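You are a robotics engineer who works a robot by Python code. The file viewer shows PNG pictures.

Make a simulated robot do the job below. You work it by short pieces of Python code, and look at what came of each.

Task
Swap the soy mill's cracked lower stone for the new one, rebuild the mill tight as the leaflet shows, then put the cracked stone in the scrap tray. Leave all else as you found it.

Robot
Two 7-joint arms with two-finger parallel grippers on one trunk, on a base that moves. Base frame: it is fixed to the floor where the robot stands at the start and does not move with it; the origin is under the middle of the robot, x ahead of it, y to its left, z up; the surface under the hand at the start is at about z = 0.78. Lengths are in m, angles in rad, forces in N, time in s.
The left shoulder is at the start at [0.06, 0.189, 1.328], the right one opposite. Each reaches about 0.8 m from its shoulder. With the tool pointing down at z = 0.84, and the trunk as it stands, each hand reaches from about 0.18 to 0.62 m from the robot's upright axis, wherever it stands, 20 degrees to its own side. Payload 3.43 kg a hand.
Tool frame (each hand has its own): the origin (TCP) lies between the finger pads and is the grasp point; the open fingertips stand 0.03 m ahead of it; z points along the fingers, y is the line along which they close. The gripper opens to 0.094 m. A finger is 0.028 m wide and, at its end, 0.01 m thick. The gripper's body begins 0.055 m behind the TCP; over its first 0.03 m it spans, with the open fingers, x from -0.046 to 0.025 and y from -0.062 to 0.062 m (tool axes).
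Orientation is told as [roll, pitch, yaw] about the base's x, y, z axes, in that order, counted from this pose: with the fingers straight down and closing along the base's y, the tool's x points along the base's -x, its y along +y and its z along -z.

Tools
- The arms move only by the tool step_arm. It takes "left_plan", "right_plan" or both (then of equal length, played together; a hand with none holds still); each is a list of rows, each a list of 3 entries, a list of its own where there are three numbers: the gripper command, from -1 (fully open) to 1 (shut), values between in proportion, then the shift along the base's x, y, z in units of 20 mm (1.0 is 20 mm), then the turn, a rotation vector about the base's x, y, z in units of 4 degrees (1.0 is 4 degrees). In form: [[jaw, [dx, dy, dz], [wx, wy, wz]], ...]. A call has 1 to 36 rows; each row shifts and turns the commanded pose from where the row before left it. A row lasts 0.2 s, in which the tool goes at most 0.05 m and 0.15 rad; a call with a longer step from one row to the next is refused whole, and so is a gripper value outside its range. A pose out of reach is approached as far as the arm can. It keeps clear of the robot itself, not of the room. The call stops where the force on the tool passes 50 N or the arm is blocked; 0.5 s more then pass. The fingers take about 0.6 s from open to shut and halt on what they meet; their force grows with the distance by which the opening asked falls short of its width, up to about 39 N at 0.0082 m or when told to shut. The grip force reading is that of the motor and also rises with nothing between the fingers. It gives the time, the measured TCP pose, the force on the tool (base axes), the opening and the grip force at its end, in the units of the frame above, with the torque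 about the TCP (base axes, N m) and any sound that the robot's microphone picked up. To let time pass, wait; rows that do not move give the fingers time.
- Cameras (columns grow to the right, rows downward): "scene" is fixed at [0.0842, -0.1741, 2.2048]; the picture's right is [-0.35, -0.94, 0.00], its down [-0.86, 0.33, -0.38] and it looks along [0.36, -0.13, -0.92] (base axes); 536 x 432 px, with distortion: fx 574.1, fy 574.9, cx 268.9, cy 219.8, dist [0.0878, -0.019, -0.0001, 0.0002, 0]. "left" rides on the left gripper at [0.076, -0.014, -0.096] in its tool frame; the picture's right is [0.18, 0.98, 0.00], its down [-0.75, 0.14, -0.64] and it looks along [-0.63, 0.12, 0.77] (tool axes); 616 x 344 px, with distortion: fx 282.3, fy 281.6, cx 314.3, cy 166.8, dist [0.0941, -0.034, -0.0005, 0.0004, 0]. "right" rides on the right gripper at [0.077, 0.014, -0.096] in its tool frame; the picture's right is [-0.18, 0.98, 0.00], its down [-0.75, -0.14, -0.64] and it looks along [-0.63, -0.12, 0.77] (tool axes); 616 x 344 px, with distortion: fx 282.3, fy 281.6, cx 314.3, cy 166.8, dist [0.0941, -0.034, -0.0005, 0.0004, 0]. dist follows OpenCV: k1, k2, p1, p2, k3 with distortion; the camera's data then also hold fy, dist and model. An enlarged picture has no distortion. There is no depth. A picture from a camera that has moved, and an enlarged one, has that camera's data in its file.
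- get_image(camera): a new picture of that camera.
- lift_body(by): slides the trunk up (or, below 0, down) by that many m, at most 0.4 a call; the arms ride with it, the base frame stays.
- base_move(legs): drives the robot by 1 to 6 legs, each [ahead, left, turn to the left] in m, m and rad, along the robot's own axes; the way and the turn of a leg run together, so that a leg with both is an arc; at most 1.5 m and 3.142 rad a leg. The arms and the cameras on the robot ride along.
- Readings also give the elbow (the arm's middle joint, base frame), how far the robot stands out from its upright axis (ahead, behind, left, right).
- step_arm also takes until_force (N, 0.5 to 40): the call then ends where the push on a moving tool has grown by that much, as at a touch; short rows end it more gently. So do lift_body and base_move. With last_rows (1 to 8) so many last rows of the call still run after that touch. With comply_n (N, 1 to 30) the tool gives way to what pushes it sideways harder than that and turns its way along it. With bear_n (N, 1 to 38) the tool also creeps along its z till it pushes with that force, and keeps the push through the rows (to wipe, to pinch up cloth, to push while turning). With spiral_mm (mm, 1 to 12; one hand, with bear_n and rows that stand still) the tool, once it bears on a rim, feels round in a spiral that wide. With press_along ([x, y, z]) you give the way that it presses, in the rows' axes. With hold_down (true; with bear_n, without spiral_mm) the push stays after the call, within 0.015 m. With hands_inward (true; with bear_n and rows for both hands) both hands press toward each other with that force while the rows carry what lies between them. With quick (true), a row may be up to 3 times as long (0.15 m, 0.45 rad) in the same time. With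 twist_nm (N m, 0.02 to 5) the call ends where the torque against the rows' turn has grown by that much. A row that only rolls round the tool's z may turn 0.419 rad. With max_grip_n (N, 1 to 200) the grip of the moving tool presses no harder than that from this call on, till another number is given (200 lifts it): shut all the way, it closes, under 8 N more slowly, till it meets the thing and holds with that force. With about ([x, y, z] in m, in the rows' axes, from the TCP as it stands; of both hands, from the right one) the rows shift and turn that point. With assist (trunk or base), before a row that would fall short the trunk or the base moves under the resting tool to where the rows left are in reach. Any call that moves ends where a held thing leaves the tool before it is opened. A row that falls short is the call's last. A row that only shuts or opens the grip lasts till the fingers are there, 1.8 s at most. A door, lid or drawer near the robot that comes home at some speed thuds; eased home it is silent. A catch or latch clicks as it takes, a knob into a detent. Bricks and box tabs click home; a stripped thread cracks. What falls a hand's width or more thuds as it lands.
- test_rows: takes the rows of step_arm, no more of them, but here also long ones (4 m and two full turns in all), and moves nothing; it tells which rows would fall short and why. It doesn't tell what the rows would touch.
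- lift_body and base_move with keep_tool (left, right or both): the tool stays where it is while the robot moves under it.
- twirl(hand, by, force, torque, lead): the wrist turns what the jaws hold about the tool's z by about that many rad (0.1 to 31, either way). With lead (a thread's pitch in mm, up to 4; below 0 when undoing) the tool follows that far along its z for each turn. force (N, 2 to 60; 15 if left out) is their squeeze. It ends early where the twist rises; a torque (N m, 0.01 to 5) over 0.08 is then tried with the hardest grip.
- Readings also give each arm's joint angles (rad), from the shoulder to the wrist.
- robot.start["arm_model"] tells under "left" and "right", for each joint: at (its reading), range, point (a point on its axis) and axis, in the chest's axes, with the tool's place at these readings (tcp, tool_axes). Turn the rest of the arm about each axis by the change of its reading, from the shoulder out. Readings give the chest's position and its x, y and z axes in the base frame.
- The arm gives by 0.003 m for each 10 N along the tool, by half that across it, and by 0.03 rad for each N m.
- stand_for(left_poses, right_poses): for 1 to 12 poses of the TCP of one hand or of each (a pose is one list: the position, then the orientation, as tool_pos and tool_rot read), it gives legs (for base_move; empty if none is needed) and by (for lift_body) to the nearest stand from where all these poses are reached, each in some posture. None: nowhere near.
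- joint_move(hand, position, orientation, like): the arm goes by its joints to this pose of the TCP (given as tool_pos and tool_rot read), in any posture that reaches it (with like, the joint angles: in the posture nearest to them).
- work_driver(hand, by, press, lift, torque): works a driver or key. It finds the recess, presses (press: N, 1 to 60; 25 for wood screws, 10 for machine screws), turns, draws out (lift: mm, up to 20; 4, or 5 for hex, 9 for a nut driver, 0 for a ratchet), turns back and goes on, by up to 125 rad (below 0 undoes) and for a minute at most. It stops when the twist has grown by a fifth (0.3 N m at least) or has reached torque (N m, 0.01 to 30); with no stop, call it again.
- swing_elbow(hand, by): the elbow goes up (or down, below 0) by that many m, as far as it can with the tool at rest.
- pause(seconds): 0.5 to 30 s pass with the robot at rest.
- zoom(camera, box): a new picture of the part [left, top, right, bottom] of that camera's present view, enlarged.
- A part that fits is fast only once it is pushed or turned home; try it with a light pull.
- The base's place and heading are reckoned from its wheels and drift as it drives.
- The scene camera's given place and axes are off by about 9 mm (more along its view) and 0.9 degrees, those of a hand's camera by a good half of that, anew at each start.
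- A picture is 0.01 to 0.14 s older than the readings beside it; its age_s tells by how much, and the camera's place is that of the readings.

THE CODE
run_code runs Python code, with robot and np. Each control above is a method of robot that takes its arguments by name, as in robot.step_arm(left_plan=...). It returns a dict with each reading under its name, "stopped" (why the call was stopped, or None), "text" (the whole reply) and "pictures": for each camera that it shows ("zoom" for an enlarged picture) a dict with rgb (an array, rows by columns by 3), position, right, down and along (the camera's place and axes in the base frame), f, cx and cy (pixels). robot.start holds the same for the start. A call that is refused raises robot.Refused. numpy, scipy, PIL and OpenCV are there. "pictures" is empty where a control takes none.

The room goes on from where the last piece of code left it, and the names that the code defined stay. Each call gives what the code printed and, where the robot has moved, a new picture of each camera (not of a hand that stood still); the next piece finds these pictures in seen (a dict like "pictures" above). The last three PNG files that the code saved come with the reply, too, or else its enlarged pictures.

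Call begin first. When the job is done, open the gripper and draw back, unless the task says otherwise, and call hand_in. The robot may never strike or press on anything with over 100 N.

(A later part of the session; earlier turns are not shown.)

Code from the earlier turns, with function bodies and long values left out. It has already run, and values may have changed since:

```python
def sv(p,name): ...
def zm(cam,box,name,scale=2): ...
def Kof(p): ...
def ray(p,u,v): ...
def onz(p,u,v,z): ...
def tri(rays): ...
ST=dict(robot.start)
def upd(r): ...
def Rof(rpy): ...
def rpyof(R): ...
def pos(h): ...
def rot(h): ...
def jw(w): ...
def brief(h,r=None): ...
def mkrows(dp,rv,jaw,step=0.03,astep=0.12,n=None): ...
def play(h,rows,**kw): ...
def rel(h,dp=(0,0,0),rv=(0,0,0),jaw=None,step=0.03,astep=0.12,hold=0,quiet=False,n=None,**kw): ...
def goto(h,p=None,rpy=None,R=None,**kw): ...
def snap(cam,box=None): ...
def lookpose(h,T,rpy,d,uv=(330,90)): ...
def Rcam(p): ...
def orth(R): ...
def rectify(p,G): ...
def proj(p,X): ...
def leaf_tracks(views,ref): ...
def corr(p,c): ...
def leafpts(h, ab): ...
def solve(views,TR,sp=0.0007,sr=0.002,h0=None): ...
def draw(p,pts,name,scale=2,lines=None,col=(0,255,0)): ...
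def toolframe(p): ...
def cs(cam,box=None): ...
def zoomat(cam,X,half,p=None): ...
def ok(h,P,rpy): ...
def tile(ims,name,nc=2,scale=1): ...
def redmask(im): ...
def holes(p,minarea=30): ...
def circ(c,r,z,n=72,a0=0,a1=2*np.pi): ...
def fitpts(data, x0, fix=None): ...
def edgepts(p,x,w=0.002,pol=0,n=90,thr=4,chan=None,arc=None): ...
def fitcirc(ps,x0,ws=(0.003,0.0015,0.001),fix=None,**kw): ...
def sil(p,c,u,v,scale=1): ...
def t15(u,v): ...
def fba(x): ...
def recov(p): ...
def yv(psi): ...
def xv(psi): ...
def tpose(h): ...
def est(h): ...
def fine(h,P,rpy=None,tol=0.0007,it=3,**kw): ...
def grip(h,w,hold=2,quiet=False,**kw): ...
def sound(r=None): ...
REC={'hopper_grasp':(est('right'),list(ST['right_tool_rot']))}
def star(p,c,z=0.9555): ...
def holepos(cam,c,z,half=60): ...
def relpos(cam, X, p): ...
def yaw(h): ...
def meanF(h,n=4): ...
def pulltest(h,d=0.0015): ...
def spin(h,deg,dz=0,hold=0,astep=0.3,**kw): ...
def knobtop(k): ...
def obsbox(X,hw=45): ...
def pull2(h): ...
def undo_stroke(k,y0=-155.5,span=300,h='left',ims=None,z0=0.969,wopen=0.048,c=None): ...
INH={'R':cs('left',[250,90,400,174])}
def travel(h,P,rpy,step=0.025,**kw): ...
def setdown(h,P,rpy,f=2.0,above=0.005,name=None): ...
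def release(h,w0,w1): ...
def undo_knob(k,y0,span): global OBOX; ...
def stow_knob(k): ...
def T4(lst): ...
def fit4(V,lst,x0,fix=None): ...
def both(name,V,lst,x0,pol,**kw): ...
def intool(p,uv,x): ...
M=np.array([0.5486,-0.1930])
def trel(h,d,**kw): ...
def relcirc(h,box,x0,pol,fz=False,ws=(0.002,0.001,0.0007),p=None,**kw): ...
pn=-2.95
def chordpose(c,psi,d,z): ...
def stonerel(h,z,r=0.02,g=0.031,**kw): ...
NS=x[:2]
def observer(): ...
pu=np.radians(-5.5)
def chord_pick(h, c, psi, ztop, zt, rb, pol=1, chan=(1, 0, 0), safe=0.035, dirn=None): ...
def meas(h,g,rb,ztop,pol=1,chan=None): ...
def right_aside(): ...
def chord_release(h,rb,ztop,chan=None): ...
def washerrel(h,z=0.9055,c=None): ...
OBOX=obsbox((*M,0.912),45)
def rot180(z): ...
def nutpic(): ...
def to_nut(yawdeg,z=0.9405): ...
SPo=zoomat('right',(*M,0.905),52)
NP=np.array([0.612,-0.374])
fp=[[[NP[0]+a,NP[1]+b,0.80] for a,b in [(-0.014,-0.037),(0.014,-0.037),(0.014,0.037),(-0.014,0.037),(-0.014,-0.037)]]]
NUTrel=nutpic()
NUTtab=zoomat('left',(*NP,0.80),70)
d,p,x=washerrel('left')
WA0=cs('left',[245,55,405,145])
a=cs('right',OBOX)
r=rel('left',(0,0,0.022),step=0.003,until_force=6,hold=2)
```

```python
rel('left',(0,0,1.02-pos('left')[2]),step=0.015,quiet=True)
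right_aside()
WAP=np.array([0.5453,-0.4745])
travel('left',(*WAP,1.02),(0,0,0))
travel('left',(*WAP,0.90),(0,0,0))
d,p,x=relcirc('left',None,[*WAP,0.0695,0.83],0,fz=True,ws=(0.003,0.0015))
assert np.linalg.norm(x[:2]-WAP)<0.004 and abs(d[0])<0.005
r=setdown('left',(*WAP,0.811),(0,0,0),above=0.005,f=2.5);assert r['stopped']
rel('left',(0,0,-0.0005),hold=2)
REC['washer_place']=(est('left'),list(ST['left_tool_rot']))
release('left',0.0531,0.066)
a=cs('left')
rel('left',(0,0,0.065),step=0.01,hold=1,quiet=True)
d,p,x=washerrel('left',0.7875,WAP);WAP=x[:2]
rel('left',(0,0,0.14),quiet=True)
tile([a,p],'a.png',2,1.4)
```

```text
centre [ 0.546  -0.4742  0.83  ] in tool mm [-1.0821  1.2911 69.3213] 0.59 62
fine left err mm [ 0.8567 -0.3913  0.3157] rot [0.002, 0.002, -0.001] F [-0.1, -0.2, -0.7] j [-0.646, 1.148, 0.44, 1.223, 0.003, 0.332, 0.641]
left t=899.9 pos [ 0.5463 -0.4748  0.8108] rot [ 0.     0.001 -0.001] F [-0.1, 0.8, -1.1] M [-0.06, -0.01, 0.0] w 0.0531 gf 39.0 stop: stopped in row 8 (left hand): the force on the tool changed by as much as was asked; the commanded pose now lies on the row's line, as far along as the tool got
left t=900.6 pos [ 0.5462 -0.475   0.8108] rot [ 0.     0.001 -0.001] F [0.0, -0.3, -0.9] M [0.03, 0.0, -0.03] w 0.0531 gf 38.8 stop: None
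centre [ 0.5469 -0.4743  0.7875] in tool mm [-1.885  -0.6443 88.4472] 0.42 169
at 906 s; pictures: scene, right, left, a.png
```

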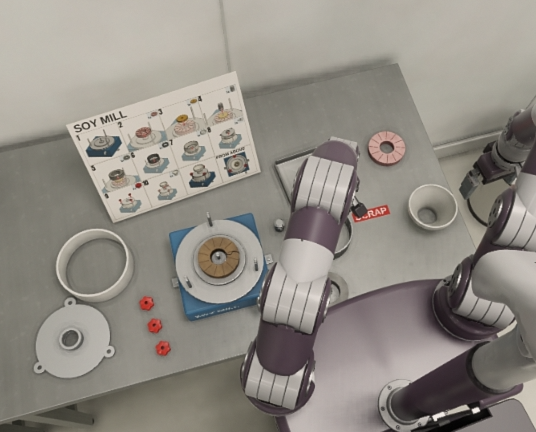

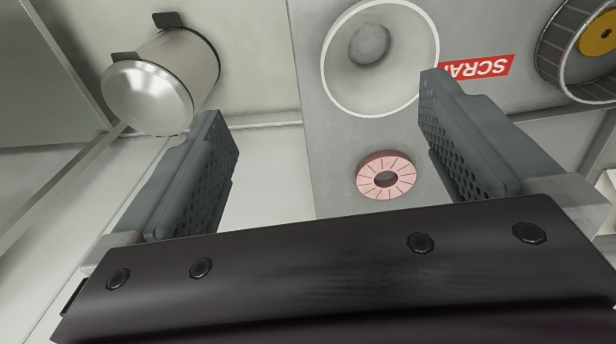

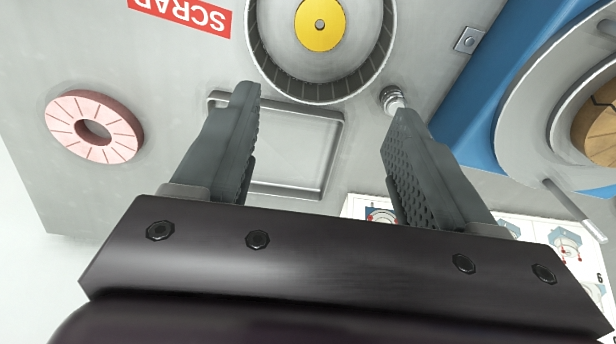

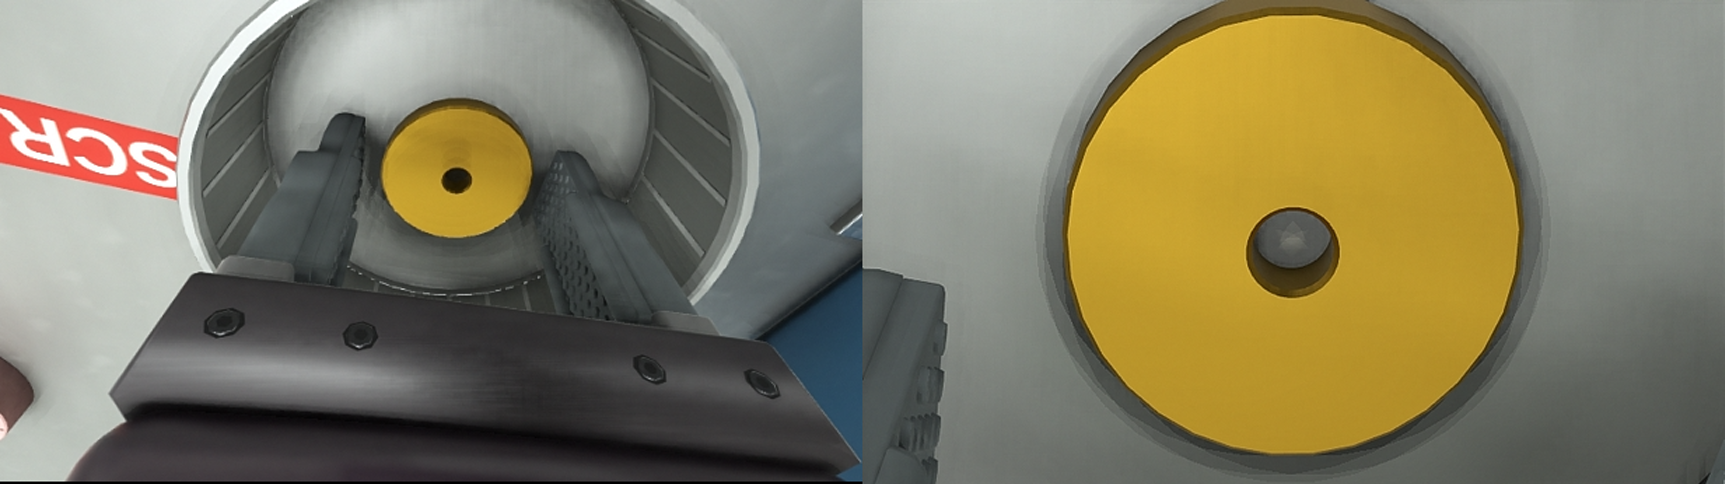

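```python
def chord_pick(h,c,psi,ztop,zt,rb,pol=1,chan=(1,0,0),safe=0.035,gin=0.0275):
    G=chordpose(c,psi,0.0215,zt)
    travel(h,G+[0,0,safe+0.03],(0,0,psi),jaw=-1)
    fine(h,G+[0,0,safe],(0,0,psi),it=2)
    d,p0,x=meas(h,0.035,rb,ztop,pol,chan)
    draw(p0,[],'a.png',2,[circ(x,rb,x[3])])
    assert abs(d[0]-0.035)<0.004 and abs(d[1])<0.004 and abs(x[3]-ztop)<0.004
    trel(h,(d[0]-0.035,d[1],0),quiet=True)
    r=rel(h,(0,0,-(d[2]-(zt-ztop))),step=0.004,until_force=3,hold=1,quiet=True);assert not r['stopped']
    d,p,x=meas(h,0.035,rb,ztop,pol,chan)
    r=trel(h,(d[0]-gin,d[1],0),step=0.0008,until_force=3,hold=2)
    d,p1,x=meas(h,0.029,rb,ztop,pol,chan)
    grip(h,None,hold=5)
    d,p2,x=meas(h,0.029,rb,ztop,pol,chan)
    return d,[draw(p0,[],None,1,[circ(c,rb,ztop)]),draw(p2,[],None,1,[circ(x,rb,x[3]),circ(x,0.05,x[3])])]
travel('left',(0.55,-0.25,1.02),(0,0,pu),jaw=-1)
observer()
travel('left',(0.585,-0.197,0.98),(0,0,pu),hold=1)
OLD0=cs('left',[170,0,490,180]);draw(OLD0,[],'a.png',2,[circ(M,0.02,0.898),circ(M,0.05,0.898)])
```

```text
[ 0.4554 -0.4614  1.0269]
right t=911.1 pos [ 0.4552 -0.4632  1.0266] rot [-0.001 -0.801  1.349] F [0.4, 0.3, 0.2] M [-0.01, -0.01, -0.01] w 0.0941 gf 0.0 stop: None
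[0.051, -0.01, 0.995, 2.049, 1.639, 0.789, -2.991]
at 913 s; pictures: scene, right, left, a.png
```

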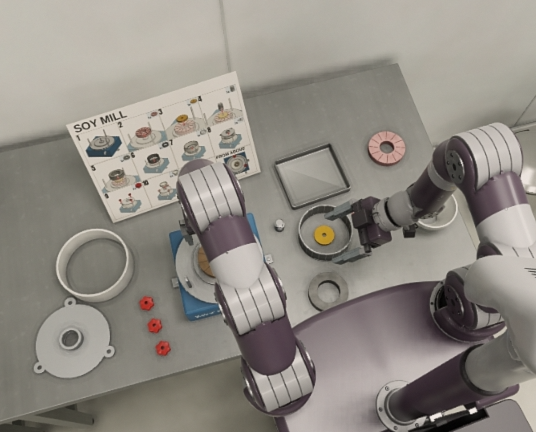

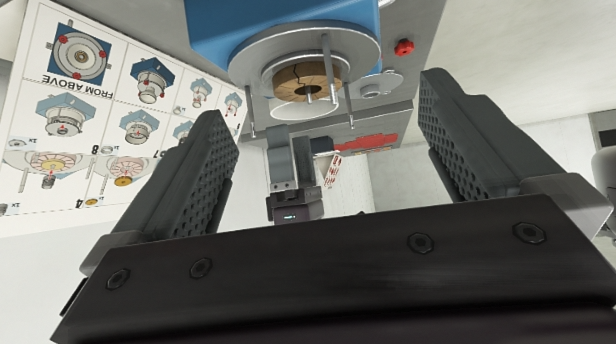

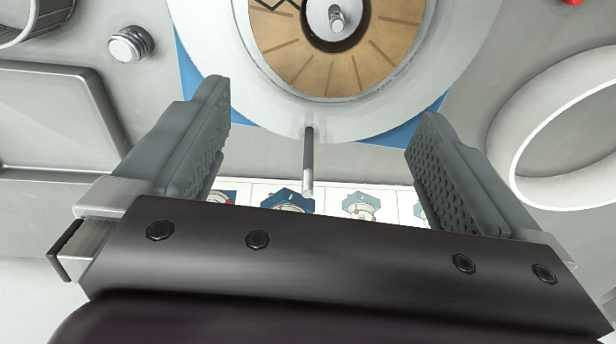

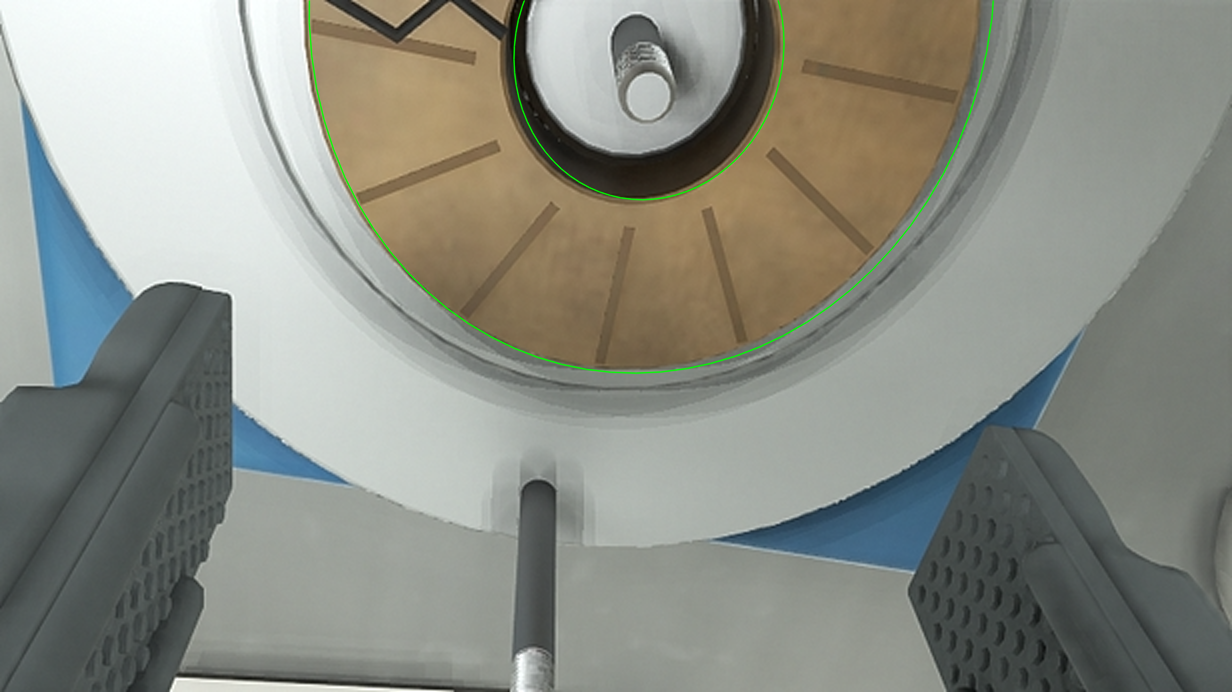

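```python
d,ims=chord_pick('left',M,pu,0.898,0.911,0.02,chan=(1,0,-1))
REC['old_grasp']=(est('left'),list(ST['left_tool_rot']),d)
OLD1o=zoomat('right',(*M,0.893),60)
r=rel('left',(0,0,0.009),step=0.002,until_force=12,hold=4)
d,p2,x=meas('left',0.029,0.02,0.906,chan=(1,0,-1))
tile([ims[1],p2,OLD1o,zoomat('right',(*M,0.893),60)],'a.png',2,1.4)
```

```text
fine left err mm [ 0.0553  0.8758 -0.6691] rot [0.003, -0.005, -0.092] F [0.6, -0.7, 0.7] j [0.059, 0.775, 0.195, 1.869, -0.003, 0.295, -0.15]
centre [ 0.5477 -0.1932  0.8978] in tool mm [35.2421 -1.3023 47.6205] 0.04 133
centre [ 0.5471 -0.1949  0.898 ] in tool mm [35.5296 -1.1226 15.2914] 0.04 161
left t=920.4 pos [ 0.5766 -0.196   0.9127] rot [ 0.003 -0.005 -0.092] F [-0.5, 0.4, -0.1] M [0.0, -0.01, 0.02] w 0.0939 gf 0.0 stop: None
centre [ 0.5468 -0.1928  0.8973] in tool mm [28.6118  0.3867 14.167 ] 0.04 178
left t=922.0 pos [ 0.5763 -0.1957  0.9126] rot [ 0.003 -0.003 -0.092] F [0.4, 1.2, 0.7] M [0.09, -0.11, -0.01] w 0.0914 gf 39.0 stop: None
centre [ 0.5462 -0.193   0.8973] in tool mm [28.7215 -0.2097 14.1496] 0.04 178
left t=924.0 pos [ 0.5762 -0.1953  0.9218] rot [ 0.003 -0.005 -0.092] F [-0.2, 0.3, -2.8] M [0.02, -0.08, -0.01] w 0.0914 gf 39.3 stop: None
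centre [ 0.5466 -0.1928  0.9064] in tool mm [28.731  -0.2159 14.1631] 0.04 179
at 924 s; pictures: scene, left, a.png
```

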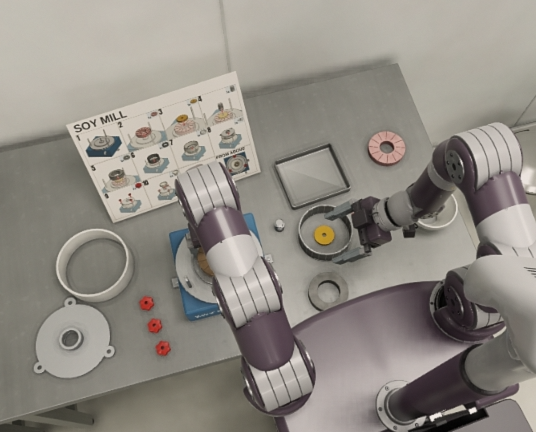

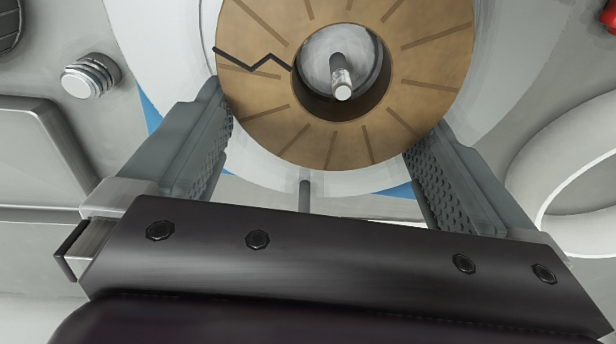

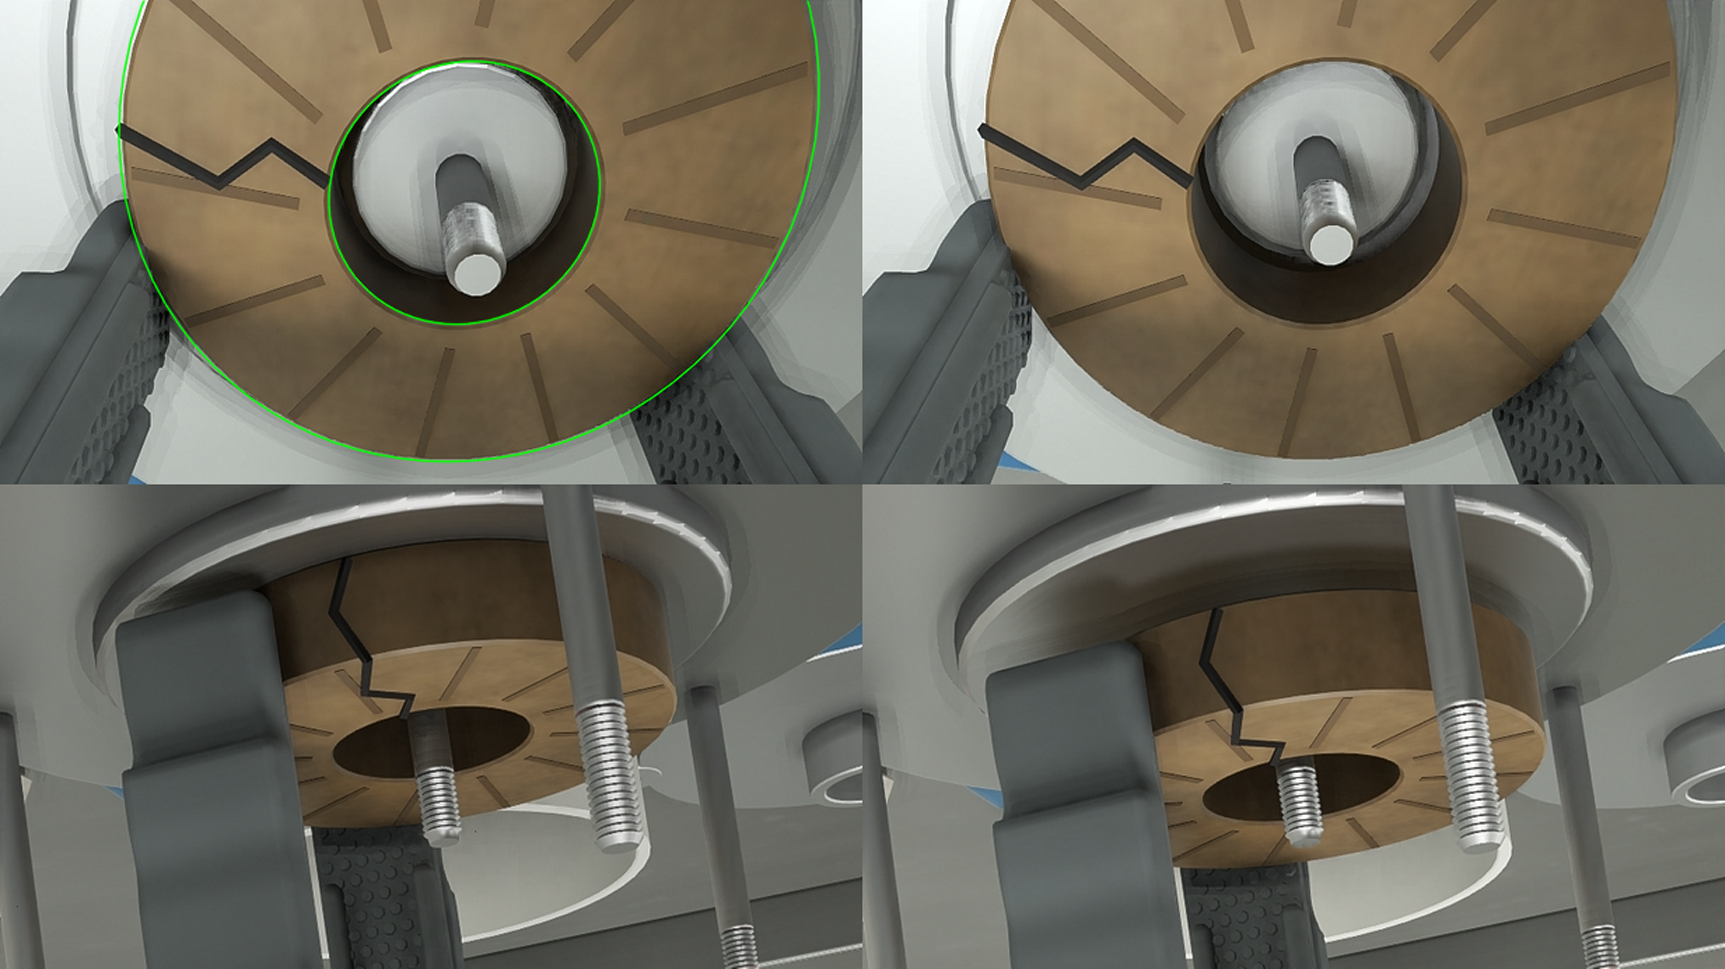

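```python
r=rel('left',(0,0,0.08),step=0.008,until_force=5,hold=1);assert not r['stopped']
HUBo=zoomat('right',(*M,0.89),52)
right_aside()
OP=np.array([0.41,-0.565])
Po=np.array([*(OP-0.0287*xv(pu)),0.78+0.0342])
travel('left',(Po[0],Po[1],0.99),(0,0,pu),step=0.015)
travel('left',(Po[0],Po[1],0.88),(0,0,pu),step=0.015)
brief('left');draw(HUBo,[],'a.png')
```

```text
left t=927.7 pos [ 0.5765 -0.1967  1.0015] rot [ 0.002 -0.008 -0.094] F [-0.5, -0.3, -3.0] M [0.01, -0.09, 0.01] w 0.0914 gf 38.6 stop: None
left t=940.9 pos [ 0.438  -0.5685  0.8801] rot [-0.001 -0.001 -0.1  ] F [0.6, -0.1, -2.8] M [0.01, -0.09, 0.02] w 0.0914 gf 39.1 stop: None
at 941 s; pictures: scene, right, left, a.png
```

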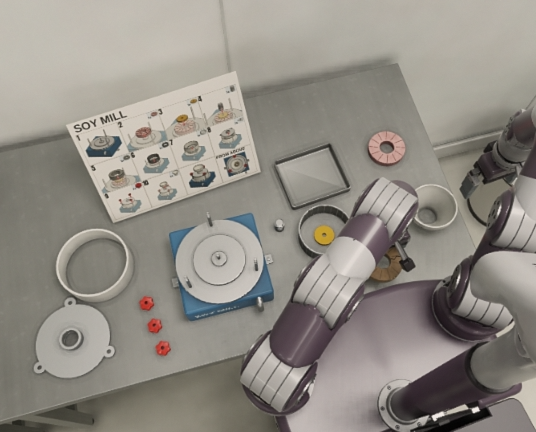

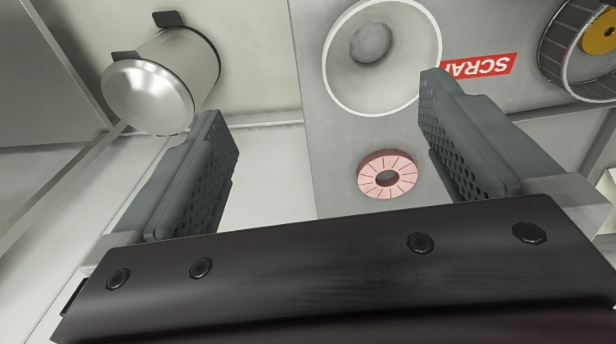

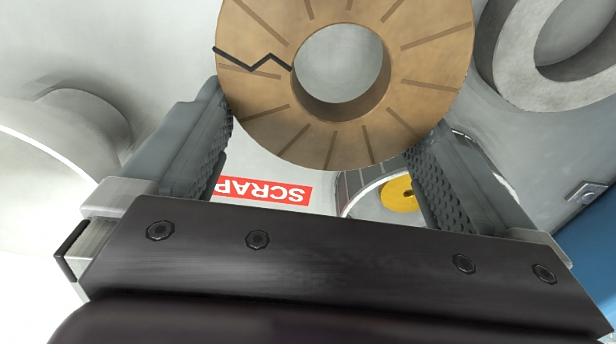

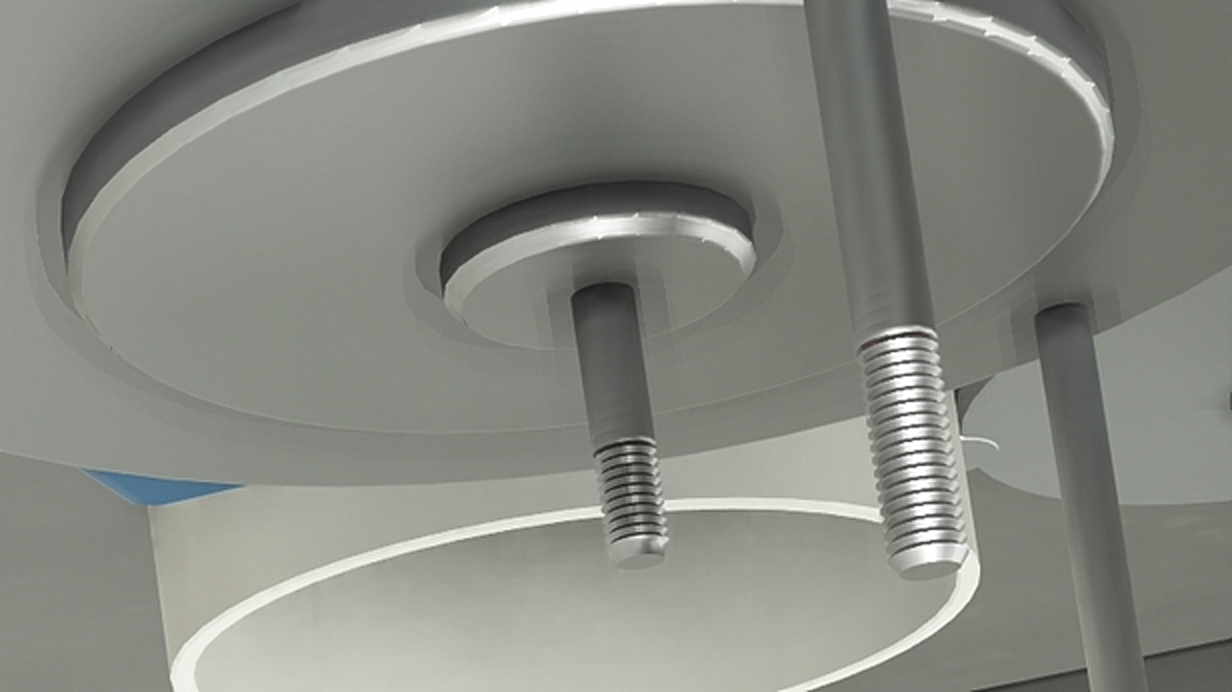

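```python
r=setdown('left',Po,(0,0,pu),f=4,above=0.005);assert r['stopped']
d,p,x=chord_release('left',0.02,0.80,chan=(1,0,-1));OP=x[:2]
rel('left',(0,0,0.17),quiet=True)
for n,uv in [('hub bot',(440,270)),('hub bot',(751,222)),('hub top',(444,300)),('hub top',(756,256)),('disc bot',(62,210)),('disc top',(68,262)),('disc top',(1114,140)),('sp top',(638,560))]: print(n,sil(HUBo,M,*uv,2))
HV=[]
for yw in (-1.6,-2.7,-1.0,0,1.5):
    rpy=(0,0,yw);P=lookpose('left',(*M,0.885),rpy,0.235,(325,75))
    P[2]=max(P[2],1.0)
    travel('left',P,rpy,hold=1)
    if yw!=-1.0: HV.append(cs('left',[215,0,435,123]))
tile(HV,'a.png',2,1.5)
```

```text
fine left err mm [ 0.0872 -0.4473 -0.2483] rot [0.003, 0.001, -0.097] F [0.2, -0.3, -3.6] j [-0.984, 1.194, 0.262, 1.401, 0.002, 0.284, 0.883]
left t=945.9 pos [ 0.4404 -0.5676  0.8143] rot [ 0.003  0.001 -0.097] F [0.3, 0.0, -2.7] M [-0.02, -0.13, 0.04] w 0.0914 gf 38.9 stop: stopped in row 8 (left hand): the force on the tool changed by as much as was asked; the commanded pose now lies on the row's line, as far along as the tool got
centre [ 0.4103 -0.5657  0.799 ] in tool mm [36.7226 -0.8329 48.9047] 0.04 127
hub bot [0.0202 0.878 ]
hub bot [0.0186 0.8777]
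hub top [0.0202 0.8818]
hub top [0.0186 0.8821]
disc bot [0.0648 0.8674]
disc top [0.0649 0.8739]
disc top [0.0635 0.8781]
sp top [0.0011 0.9174]
at 968 s; pictures: scene, left, a.png
```

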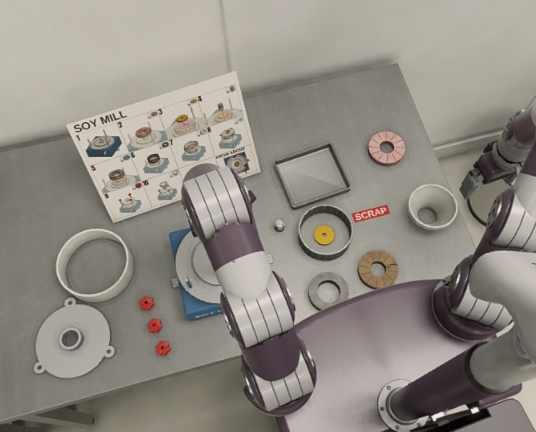

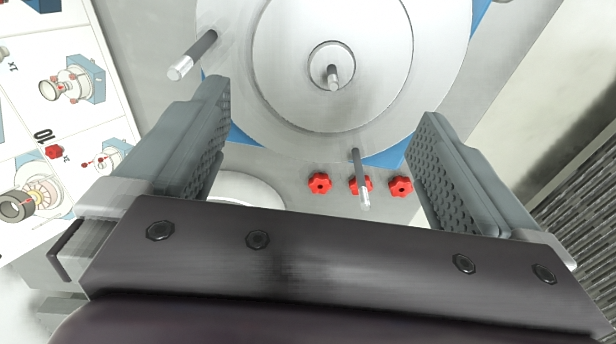

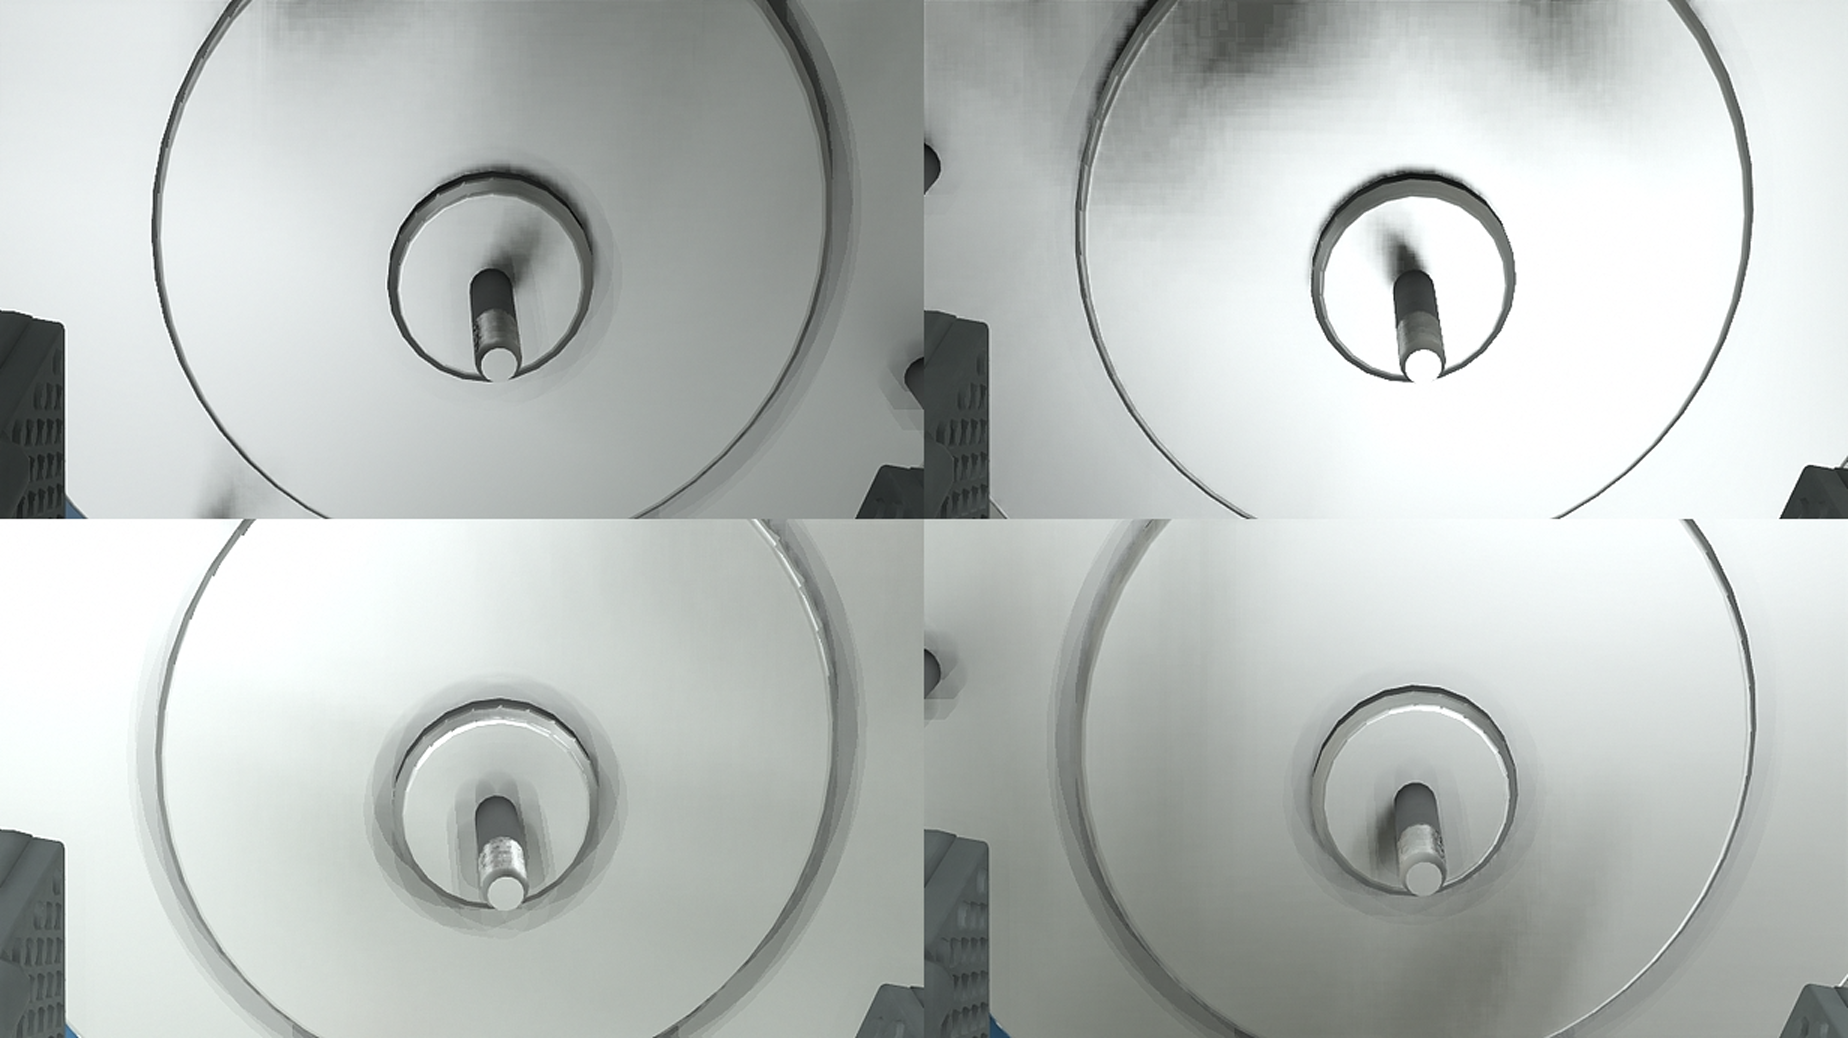

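```python
tt=T4([(499,365),(1424,365),(506,893),(1424,878)])
X,e=tri([ray(HV[i],*uv[0]) for i,uv in tt.items()]);print('spindle top',X,np.array(e)*1000);SPT=X
print('hub flat',fitcirc(HV,[*M,0.0177,0.884],pol=-1,ws=(0.001,0.0007)))
travel('left',(0.5,-0.1,1.05),(0,0,0))
def observerL():
    for rpy,d in [((0,-0.75,-1.1),0.40),((0,-0.7,-1.1),0.40),((0,-0.7,-1.3),0.40)]:
        P=lookpose('left',(*M,0.89),rpy,d,(325,85));print(P)
        if ok('left',P,rpy):
            goto('left',P,rpy,jaw=-1);print(ST['left_joint angles']);return
travel('left',(0.45,0.0,1.06),(0,-0.3,-0.6))
observerL()
travel('right',(0.55,-0.75,1.02),(0,0,-1.5))
travel('right',(0.66,-0.74,0.96),(0,0,pn))
d,ims=chord_pick('right',NS,pn,0.8005,0.8130,0.02,gin=0.0285)
tile(ims,'a.png',2,1.4)
```

```text
spindle top [ 0.5482 -0.1928  0.9162] [0.5506 0.4788 0.543  0.5095]
hub flat (array([ 0.548 , -0.193 ,  0.0175,  0.8828]), 0.26, 283)
[0.4128 0.0106 1.0346]
left t=974.1 pos [0.4135 0.0097 1.0356] rot [-0.013 -0.714 -1.052] F [-0.5, 0.2, -1.0] M [0.0, -0.02, 0.0] w 0.0941 gf 0.1 stop: None
[1.182, 0.723, 0.159, 1.913, 0.665, 0.965, -2.8]
fine right err mm [ 0.7919 -0.4638  0.1835] rot [-0.002, 0.001, -2.951] F [0.2, -1.2, -0.3] j [0.291, 1.398, 0.035, 1.093, 0.005, 0.614, 2.656]
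centre [ 0.7249 -0.7319  0.8002] in tool mm [33.4291  0.1522 47.9377] 0.04 131
centre [ 0.7252 -0.7318  0.8008] in tool mm [34.6848  0.9349 13.0454] 0.03 154
right t=988.4 pos [ 0.6958 -0.7392  0.8145] rot [-0.004  0.001 -2.95 ] F [-0.7, 1.0, -0.1] M [-0.01, 0.02, 0.05] w 0.0941 gf 0.1 stop: None
centre [ 0.7247 -0.7327  0.8008] in tool mm [29.0276  0.1786 13.7192] 0.03 180
right t=990.0 pos [ 0.6965 -0.7383  0.8137] rot [-0.003 -0.003 -2.947] F [0.0, 0.0, -0.3] M [-0.07, -0.04, -0.01] w 0.0924 gf 38.2 stop: None
centre [ 0.7255 -0.7325  0.8007] in tool mm [29.2566  0.5024 13.8207] 0.03 180
at 990 s; pictures: scene, right, left, a.png
```

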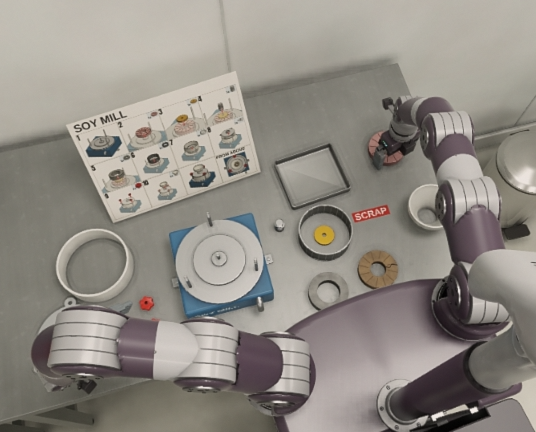

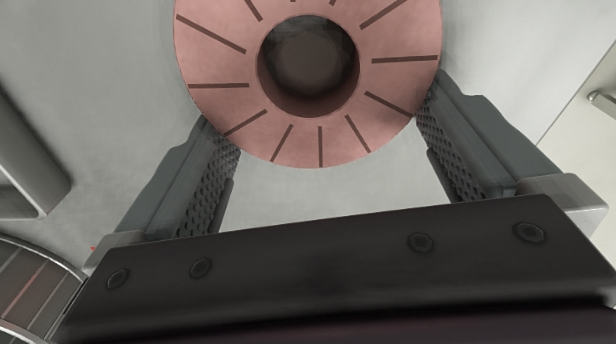

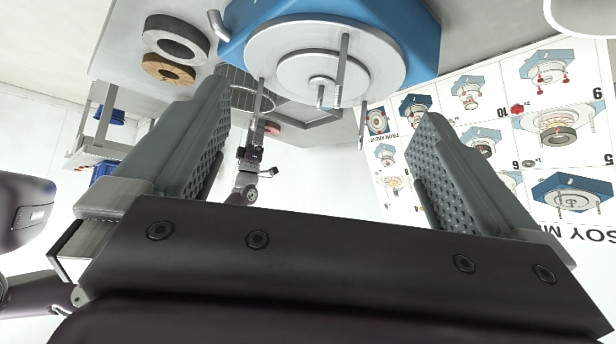

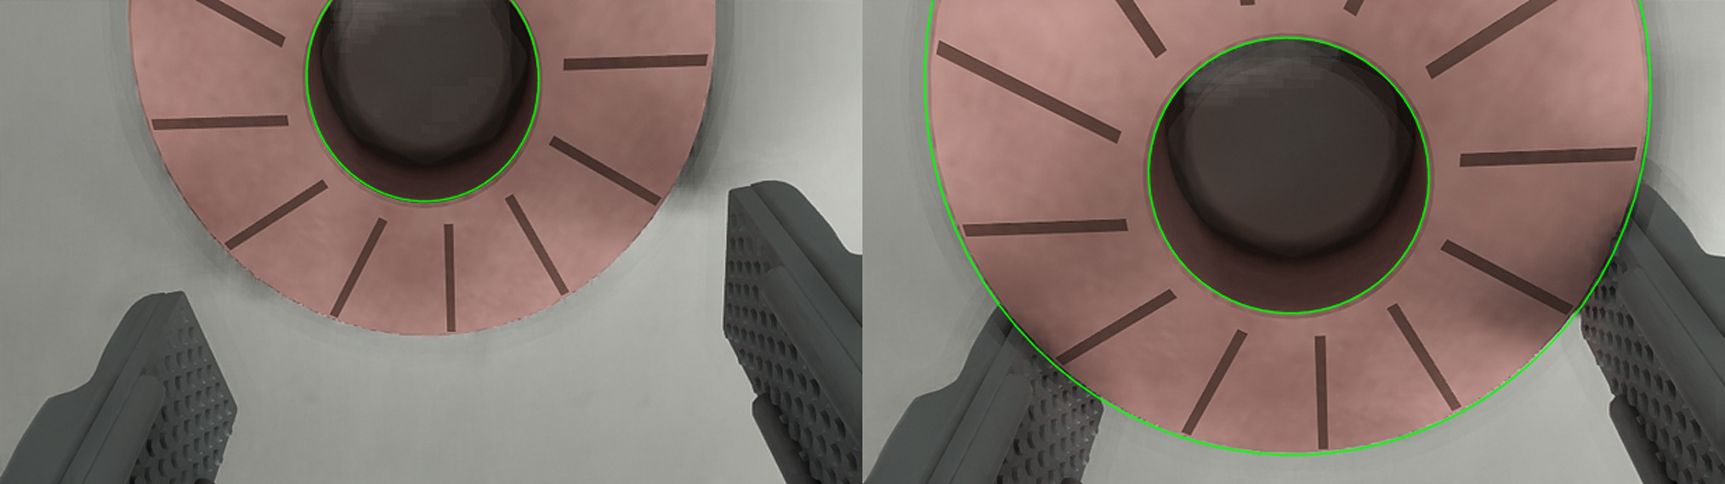

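```python
rel('right',(0,0,0.01),step=0.003,hold=2)
d,p,x=meas('right',0.029,0.02,0.8105,chan=(1,0,0))
pm=-1.92
travel('right',(0.68,-0.72,0.98),(0,0,-2.7),step=0.015)
travel('right',(0.60,-0.48,1.0),(0,0,-2.1),step=0.015)
M=np.array([0.5483,-0.1930])
Gm=np.array([*(M-d[0]*xv(pm)-d[1]*yv(pm)),0.898+d[2]])
travel('right',(Gm[0],Gm[1],1.0),(0,0,pm),step=0.015)
travel('right',Gm+[0,0,0.05],(0,0,pm),step=0.01)
fine('right',Gm+[0,0,0.047],(0,0,pm))
d,p,x=meas('right',0.029,0.02,0.945,chan=(1,0,0));DN=d.copy()
z=zoomat('left',(*M,0.915),60)
tile([draw(p,[SPT],None,1,[circ(x,0.02,x[3]),circ(M,0.0175,0.8828)]),z],'a.png',2,1.4)
```

```text
right t=991.3 pos [ 0.6959 -0.7394  0.822 ] rot [-0.002 -0.007 -2.949] F [0.4, -0.5, -3.0] M [-0.04, 0.1, -0.01] w 0.0924 gf 37.8 stop: None
centre [ 0.7255 -0.7345  0.8095] in tool mm [29.3133  0.5271 13.7581] 0.03 180
fine right err mm [-0.0654 -0.9523  0.7669] rot [0.0, 0.005, -1.92] F [0.3, -0.7, -3.4] j [-0.846, 1.058, 0.119, 1.283, 0.003, 0.674, 2.765]
centre [ 0.5488 -0.1937  0.9464] in tool mm [29.4189  0.5655 13.7712] 0.05 180
at 1006 s; pictures: scene, right, a.png
```

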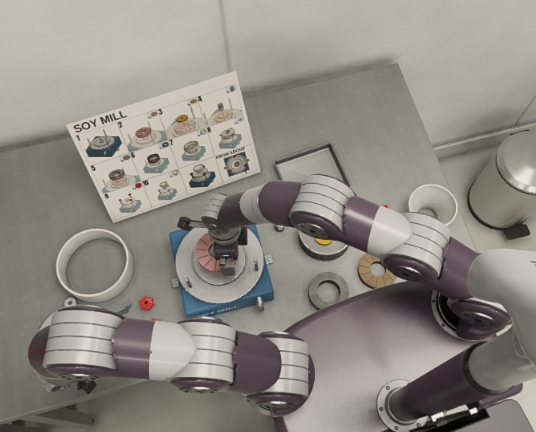

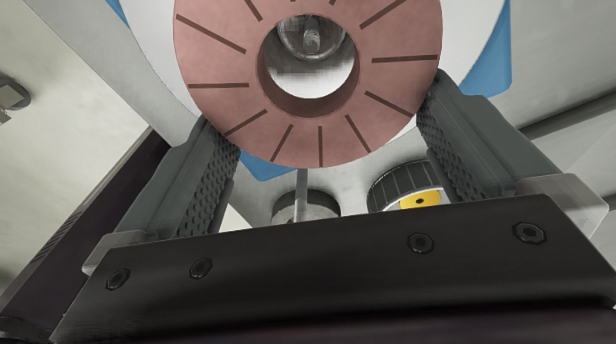

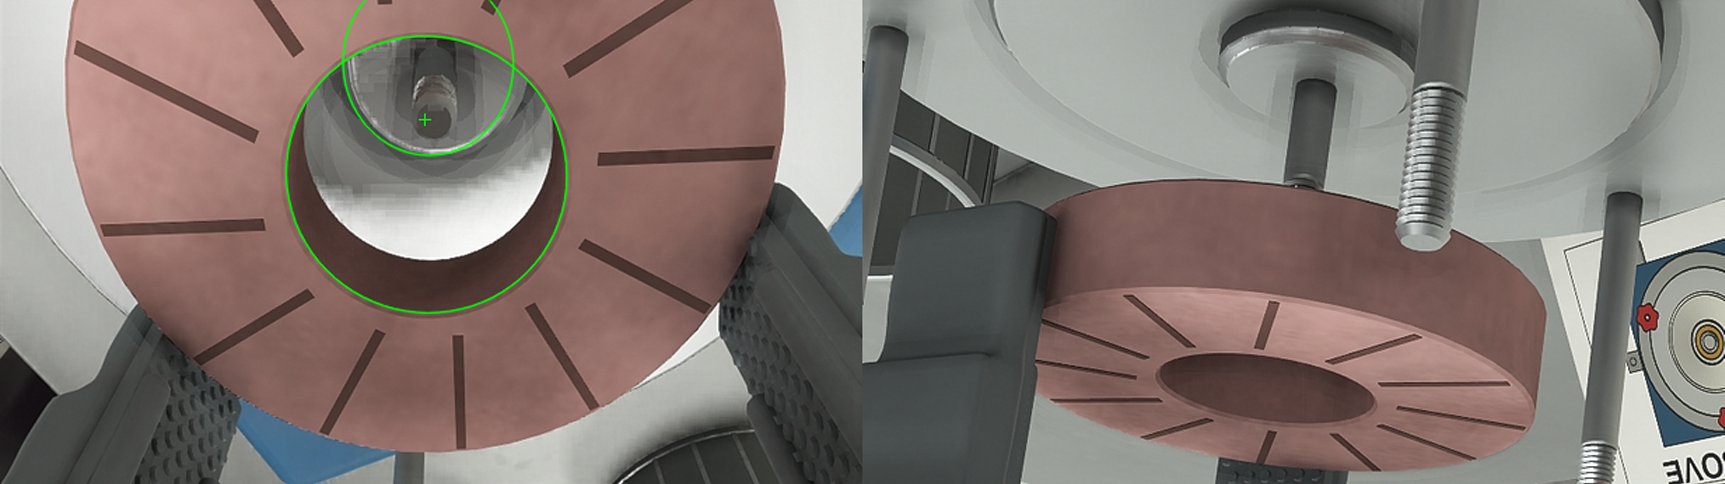

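```python
r=rel('right',(0,0,-0.038),step=0.004,until_force=3,hold=2)
def centring(h,ztop,rb):
    p=cs(h,{'right':[225,0,405,130],'left':[245,0,425,130]}[h])
    tp,tR=toolframe(p['raw']);cc=tp+tR@DN
    x,e,n=fitcirc([p],[cc[0],cc[1],rb,cc[2]],pol=1,fix={2:rb},ws=(0.001,0.0007),chan=(1,-1,0),n=180,thr=1)
    return p,x
p,x=centring('right',0.908,0.02);print(x)
draw(p,[SPT],'a.png',2,[circ(x,0.02,x[3]),circ(M,0.0175,0.8828),circ(SPT,0.003,SPT[2]),circ(x,0.02,x[3]-0.02)])
sv(zoomat('left',(*M,0.89),60),'b.png')
```

```text
right t=1008.3 pos [ 0.5373 -0.2212  0.9216] rot [ 0.     0.005 -1.92 ] F [-0.1, -0.4, -3.0] M [-0.09, 0.04, -0.02] w 0.0924 gf 37.5 stop: None
[ 0.549  -0.1929  0.02    0.9066]
at 1008 s; pictures: scene, right, a.png, b.png
```

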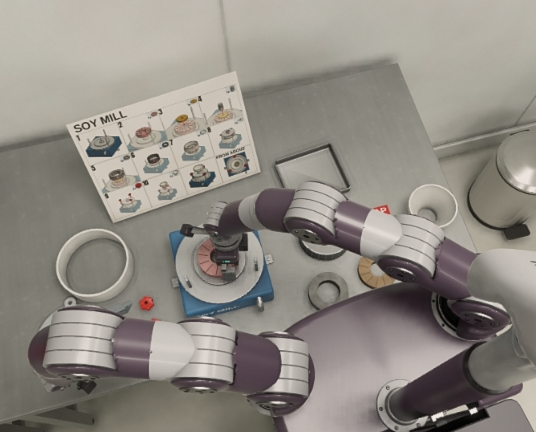

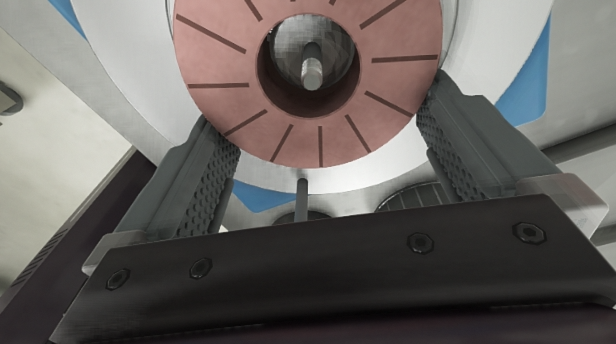

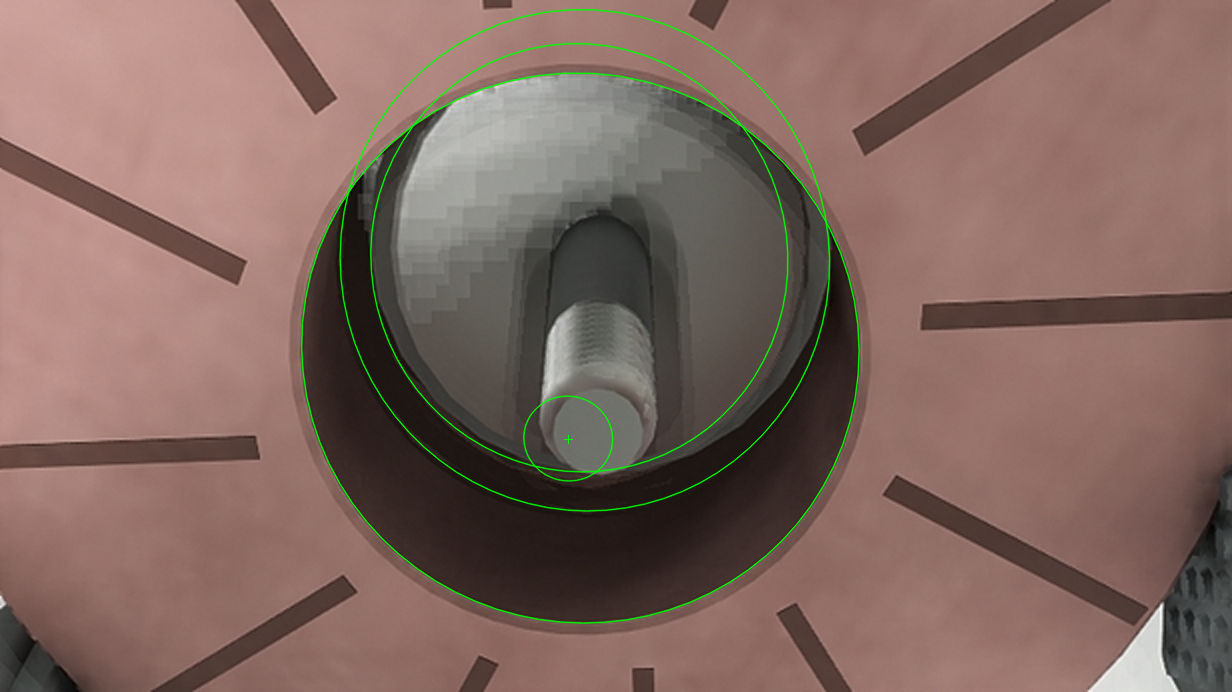

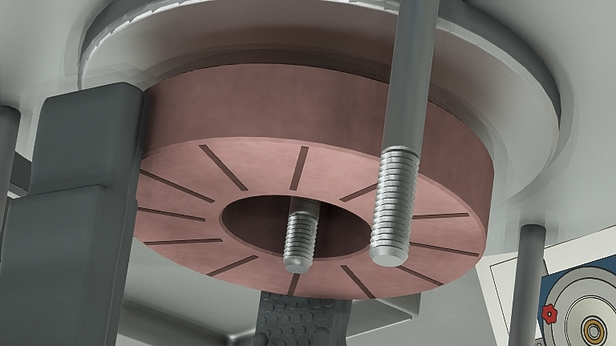

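```python
def o2(p,u,v,z): return onz(p,(u+.5)/2-.5,(v+.5)/2-.5,z)
Xs=o2(p,598,431,0.9162);e=Xs[:2]-x[:2];print(Xs,e*1000)
rel('right',(e[0],e[1],0),hold=2)
p,x=centring('right',0.908,0.02);print(x)
im1=draw(p,[],None,1,[circ(x,0.02,x[3]),circ(x,0.0175,0.8828),circ(x,0.003,SPT[2])])
r=rel('right',(0,0,-0.013),step=0.001,until_force=5)
print(meanF('right'))
p,x=centring('right',0.898,0.02);print(x)
im2=draw(p,[],None,1,[circ(x,0.02,x[3]),circ(x,0.0175,0.8828),circ(x,0.003,SPT[2])])
tile([im1,im2,zoomat('left',(*M,0.89),60)],'a.png',2,1.4)
```

```text
[ 0.5503 -0.1934  0.9162] [ 1.2742 -0.5439]
right t=1009.0 pos [ 0.5395 -0.2204  0.9222] rot [ 0.     0.005 -1.92 ] F [-0.1, 0.3, -3.3] M [-0.08, 0.02, 0.01] w 0.0924 gf 37.6 stop: None
[ 0.5503 -0.1927  0.02    0.9093]
right t=1012.0 pos [ 0.5399 -0.2224  0.9112] rot [ 0.     0.005 -1.92 ] F [1.0, 0.9, -2.4] M [0.0, 0.06, -0.03] w 0.0924 gf 37.2 stop: stopped in row 12 (right hand): the force on the tool changed by as much as was asked; the commanded pose now lies on the row's line, as far along as the tool got
(array([ 0. , -0.5, -4.3]), array([-0.07,  0.02,  0.02]))
[ 0.5501 -0.192   0.02    0.898 ]
at 1013 s; pictures: scene, right, a.png
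```

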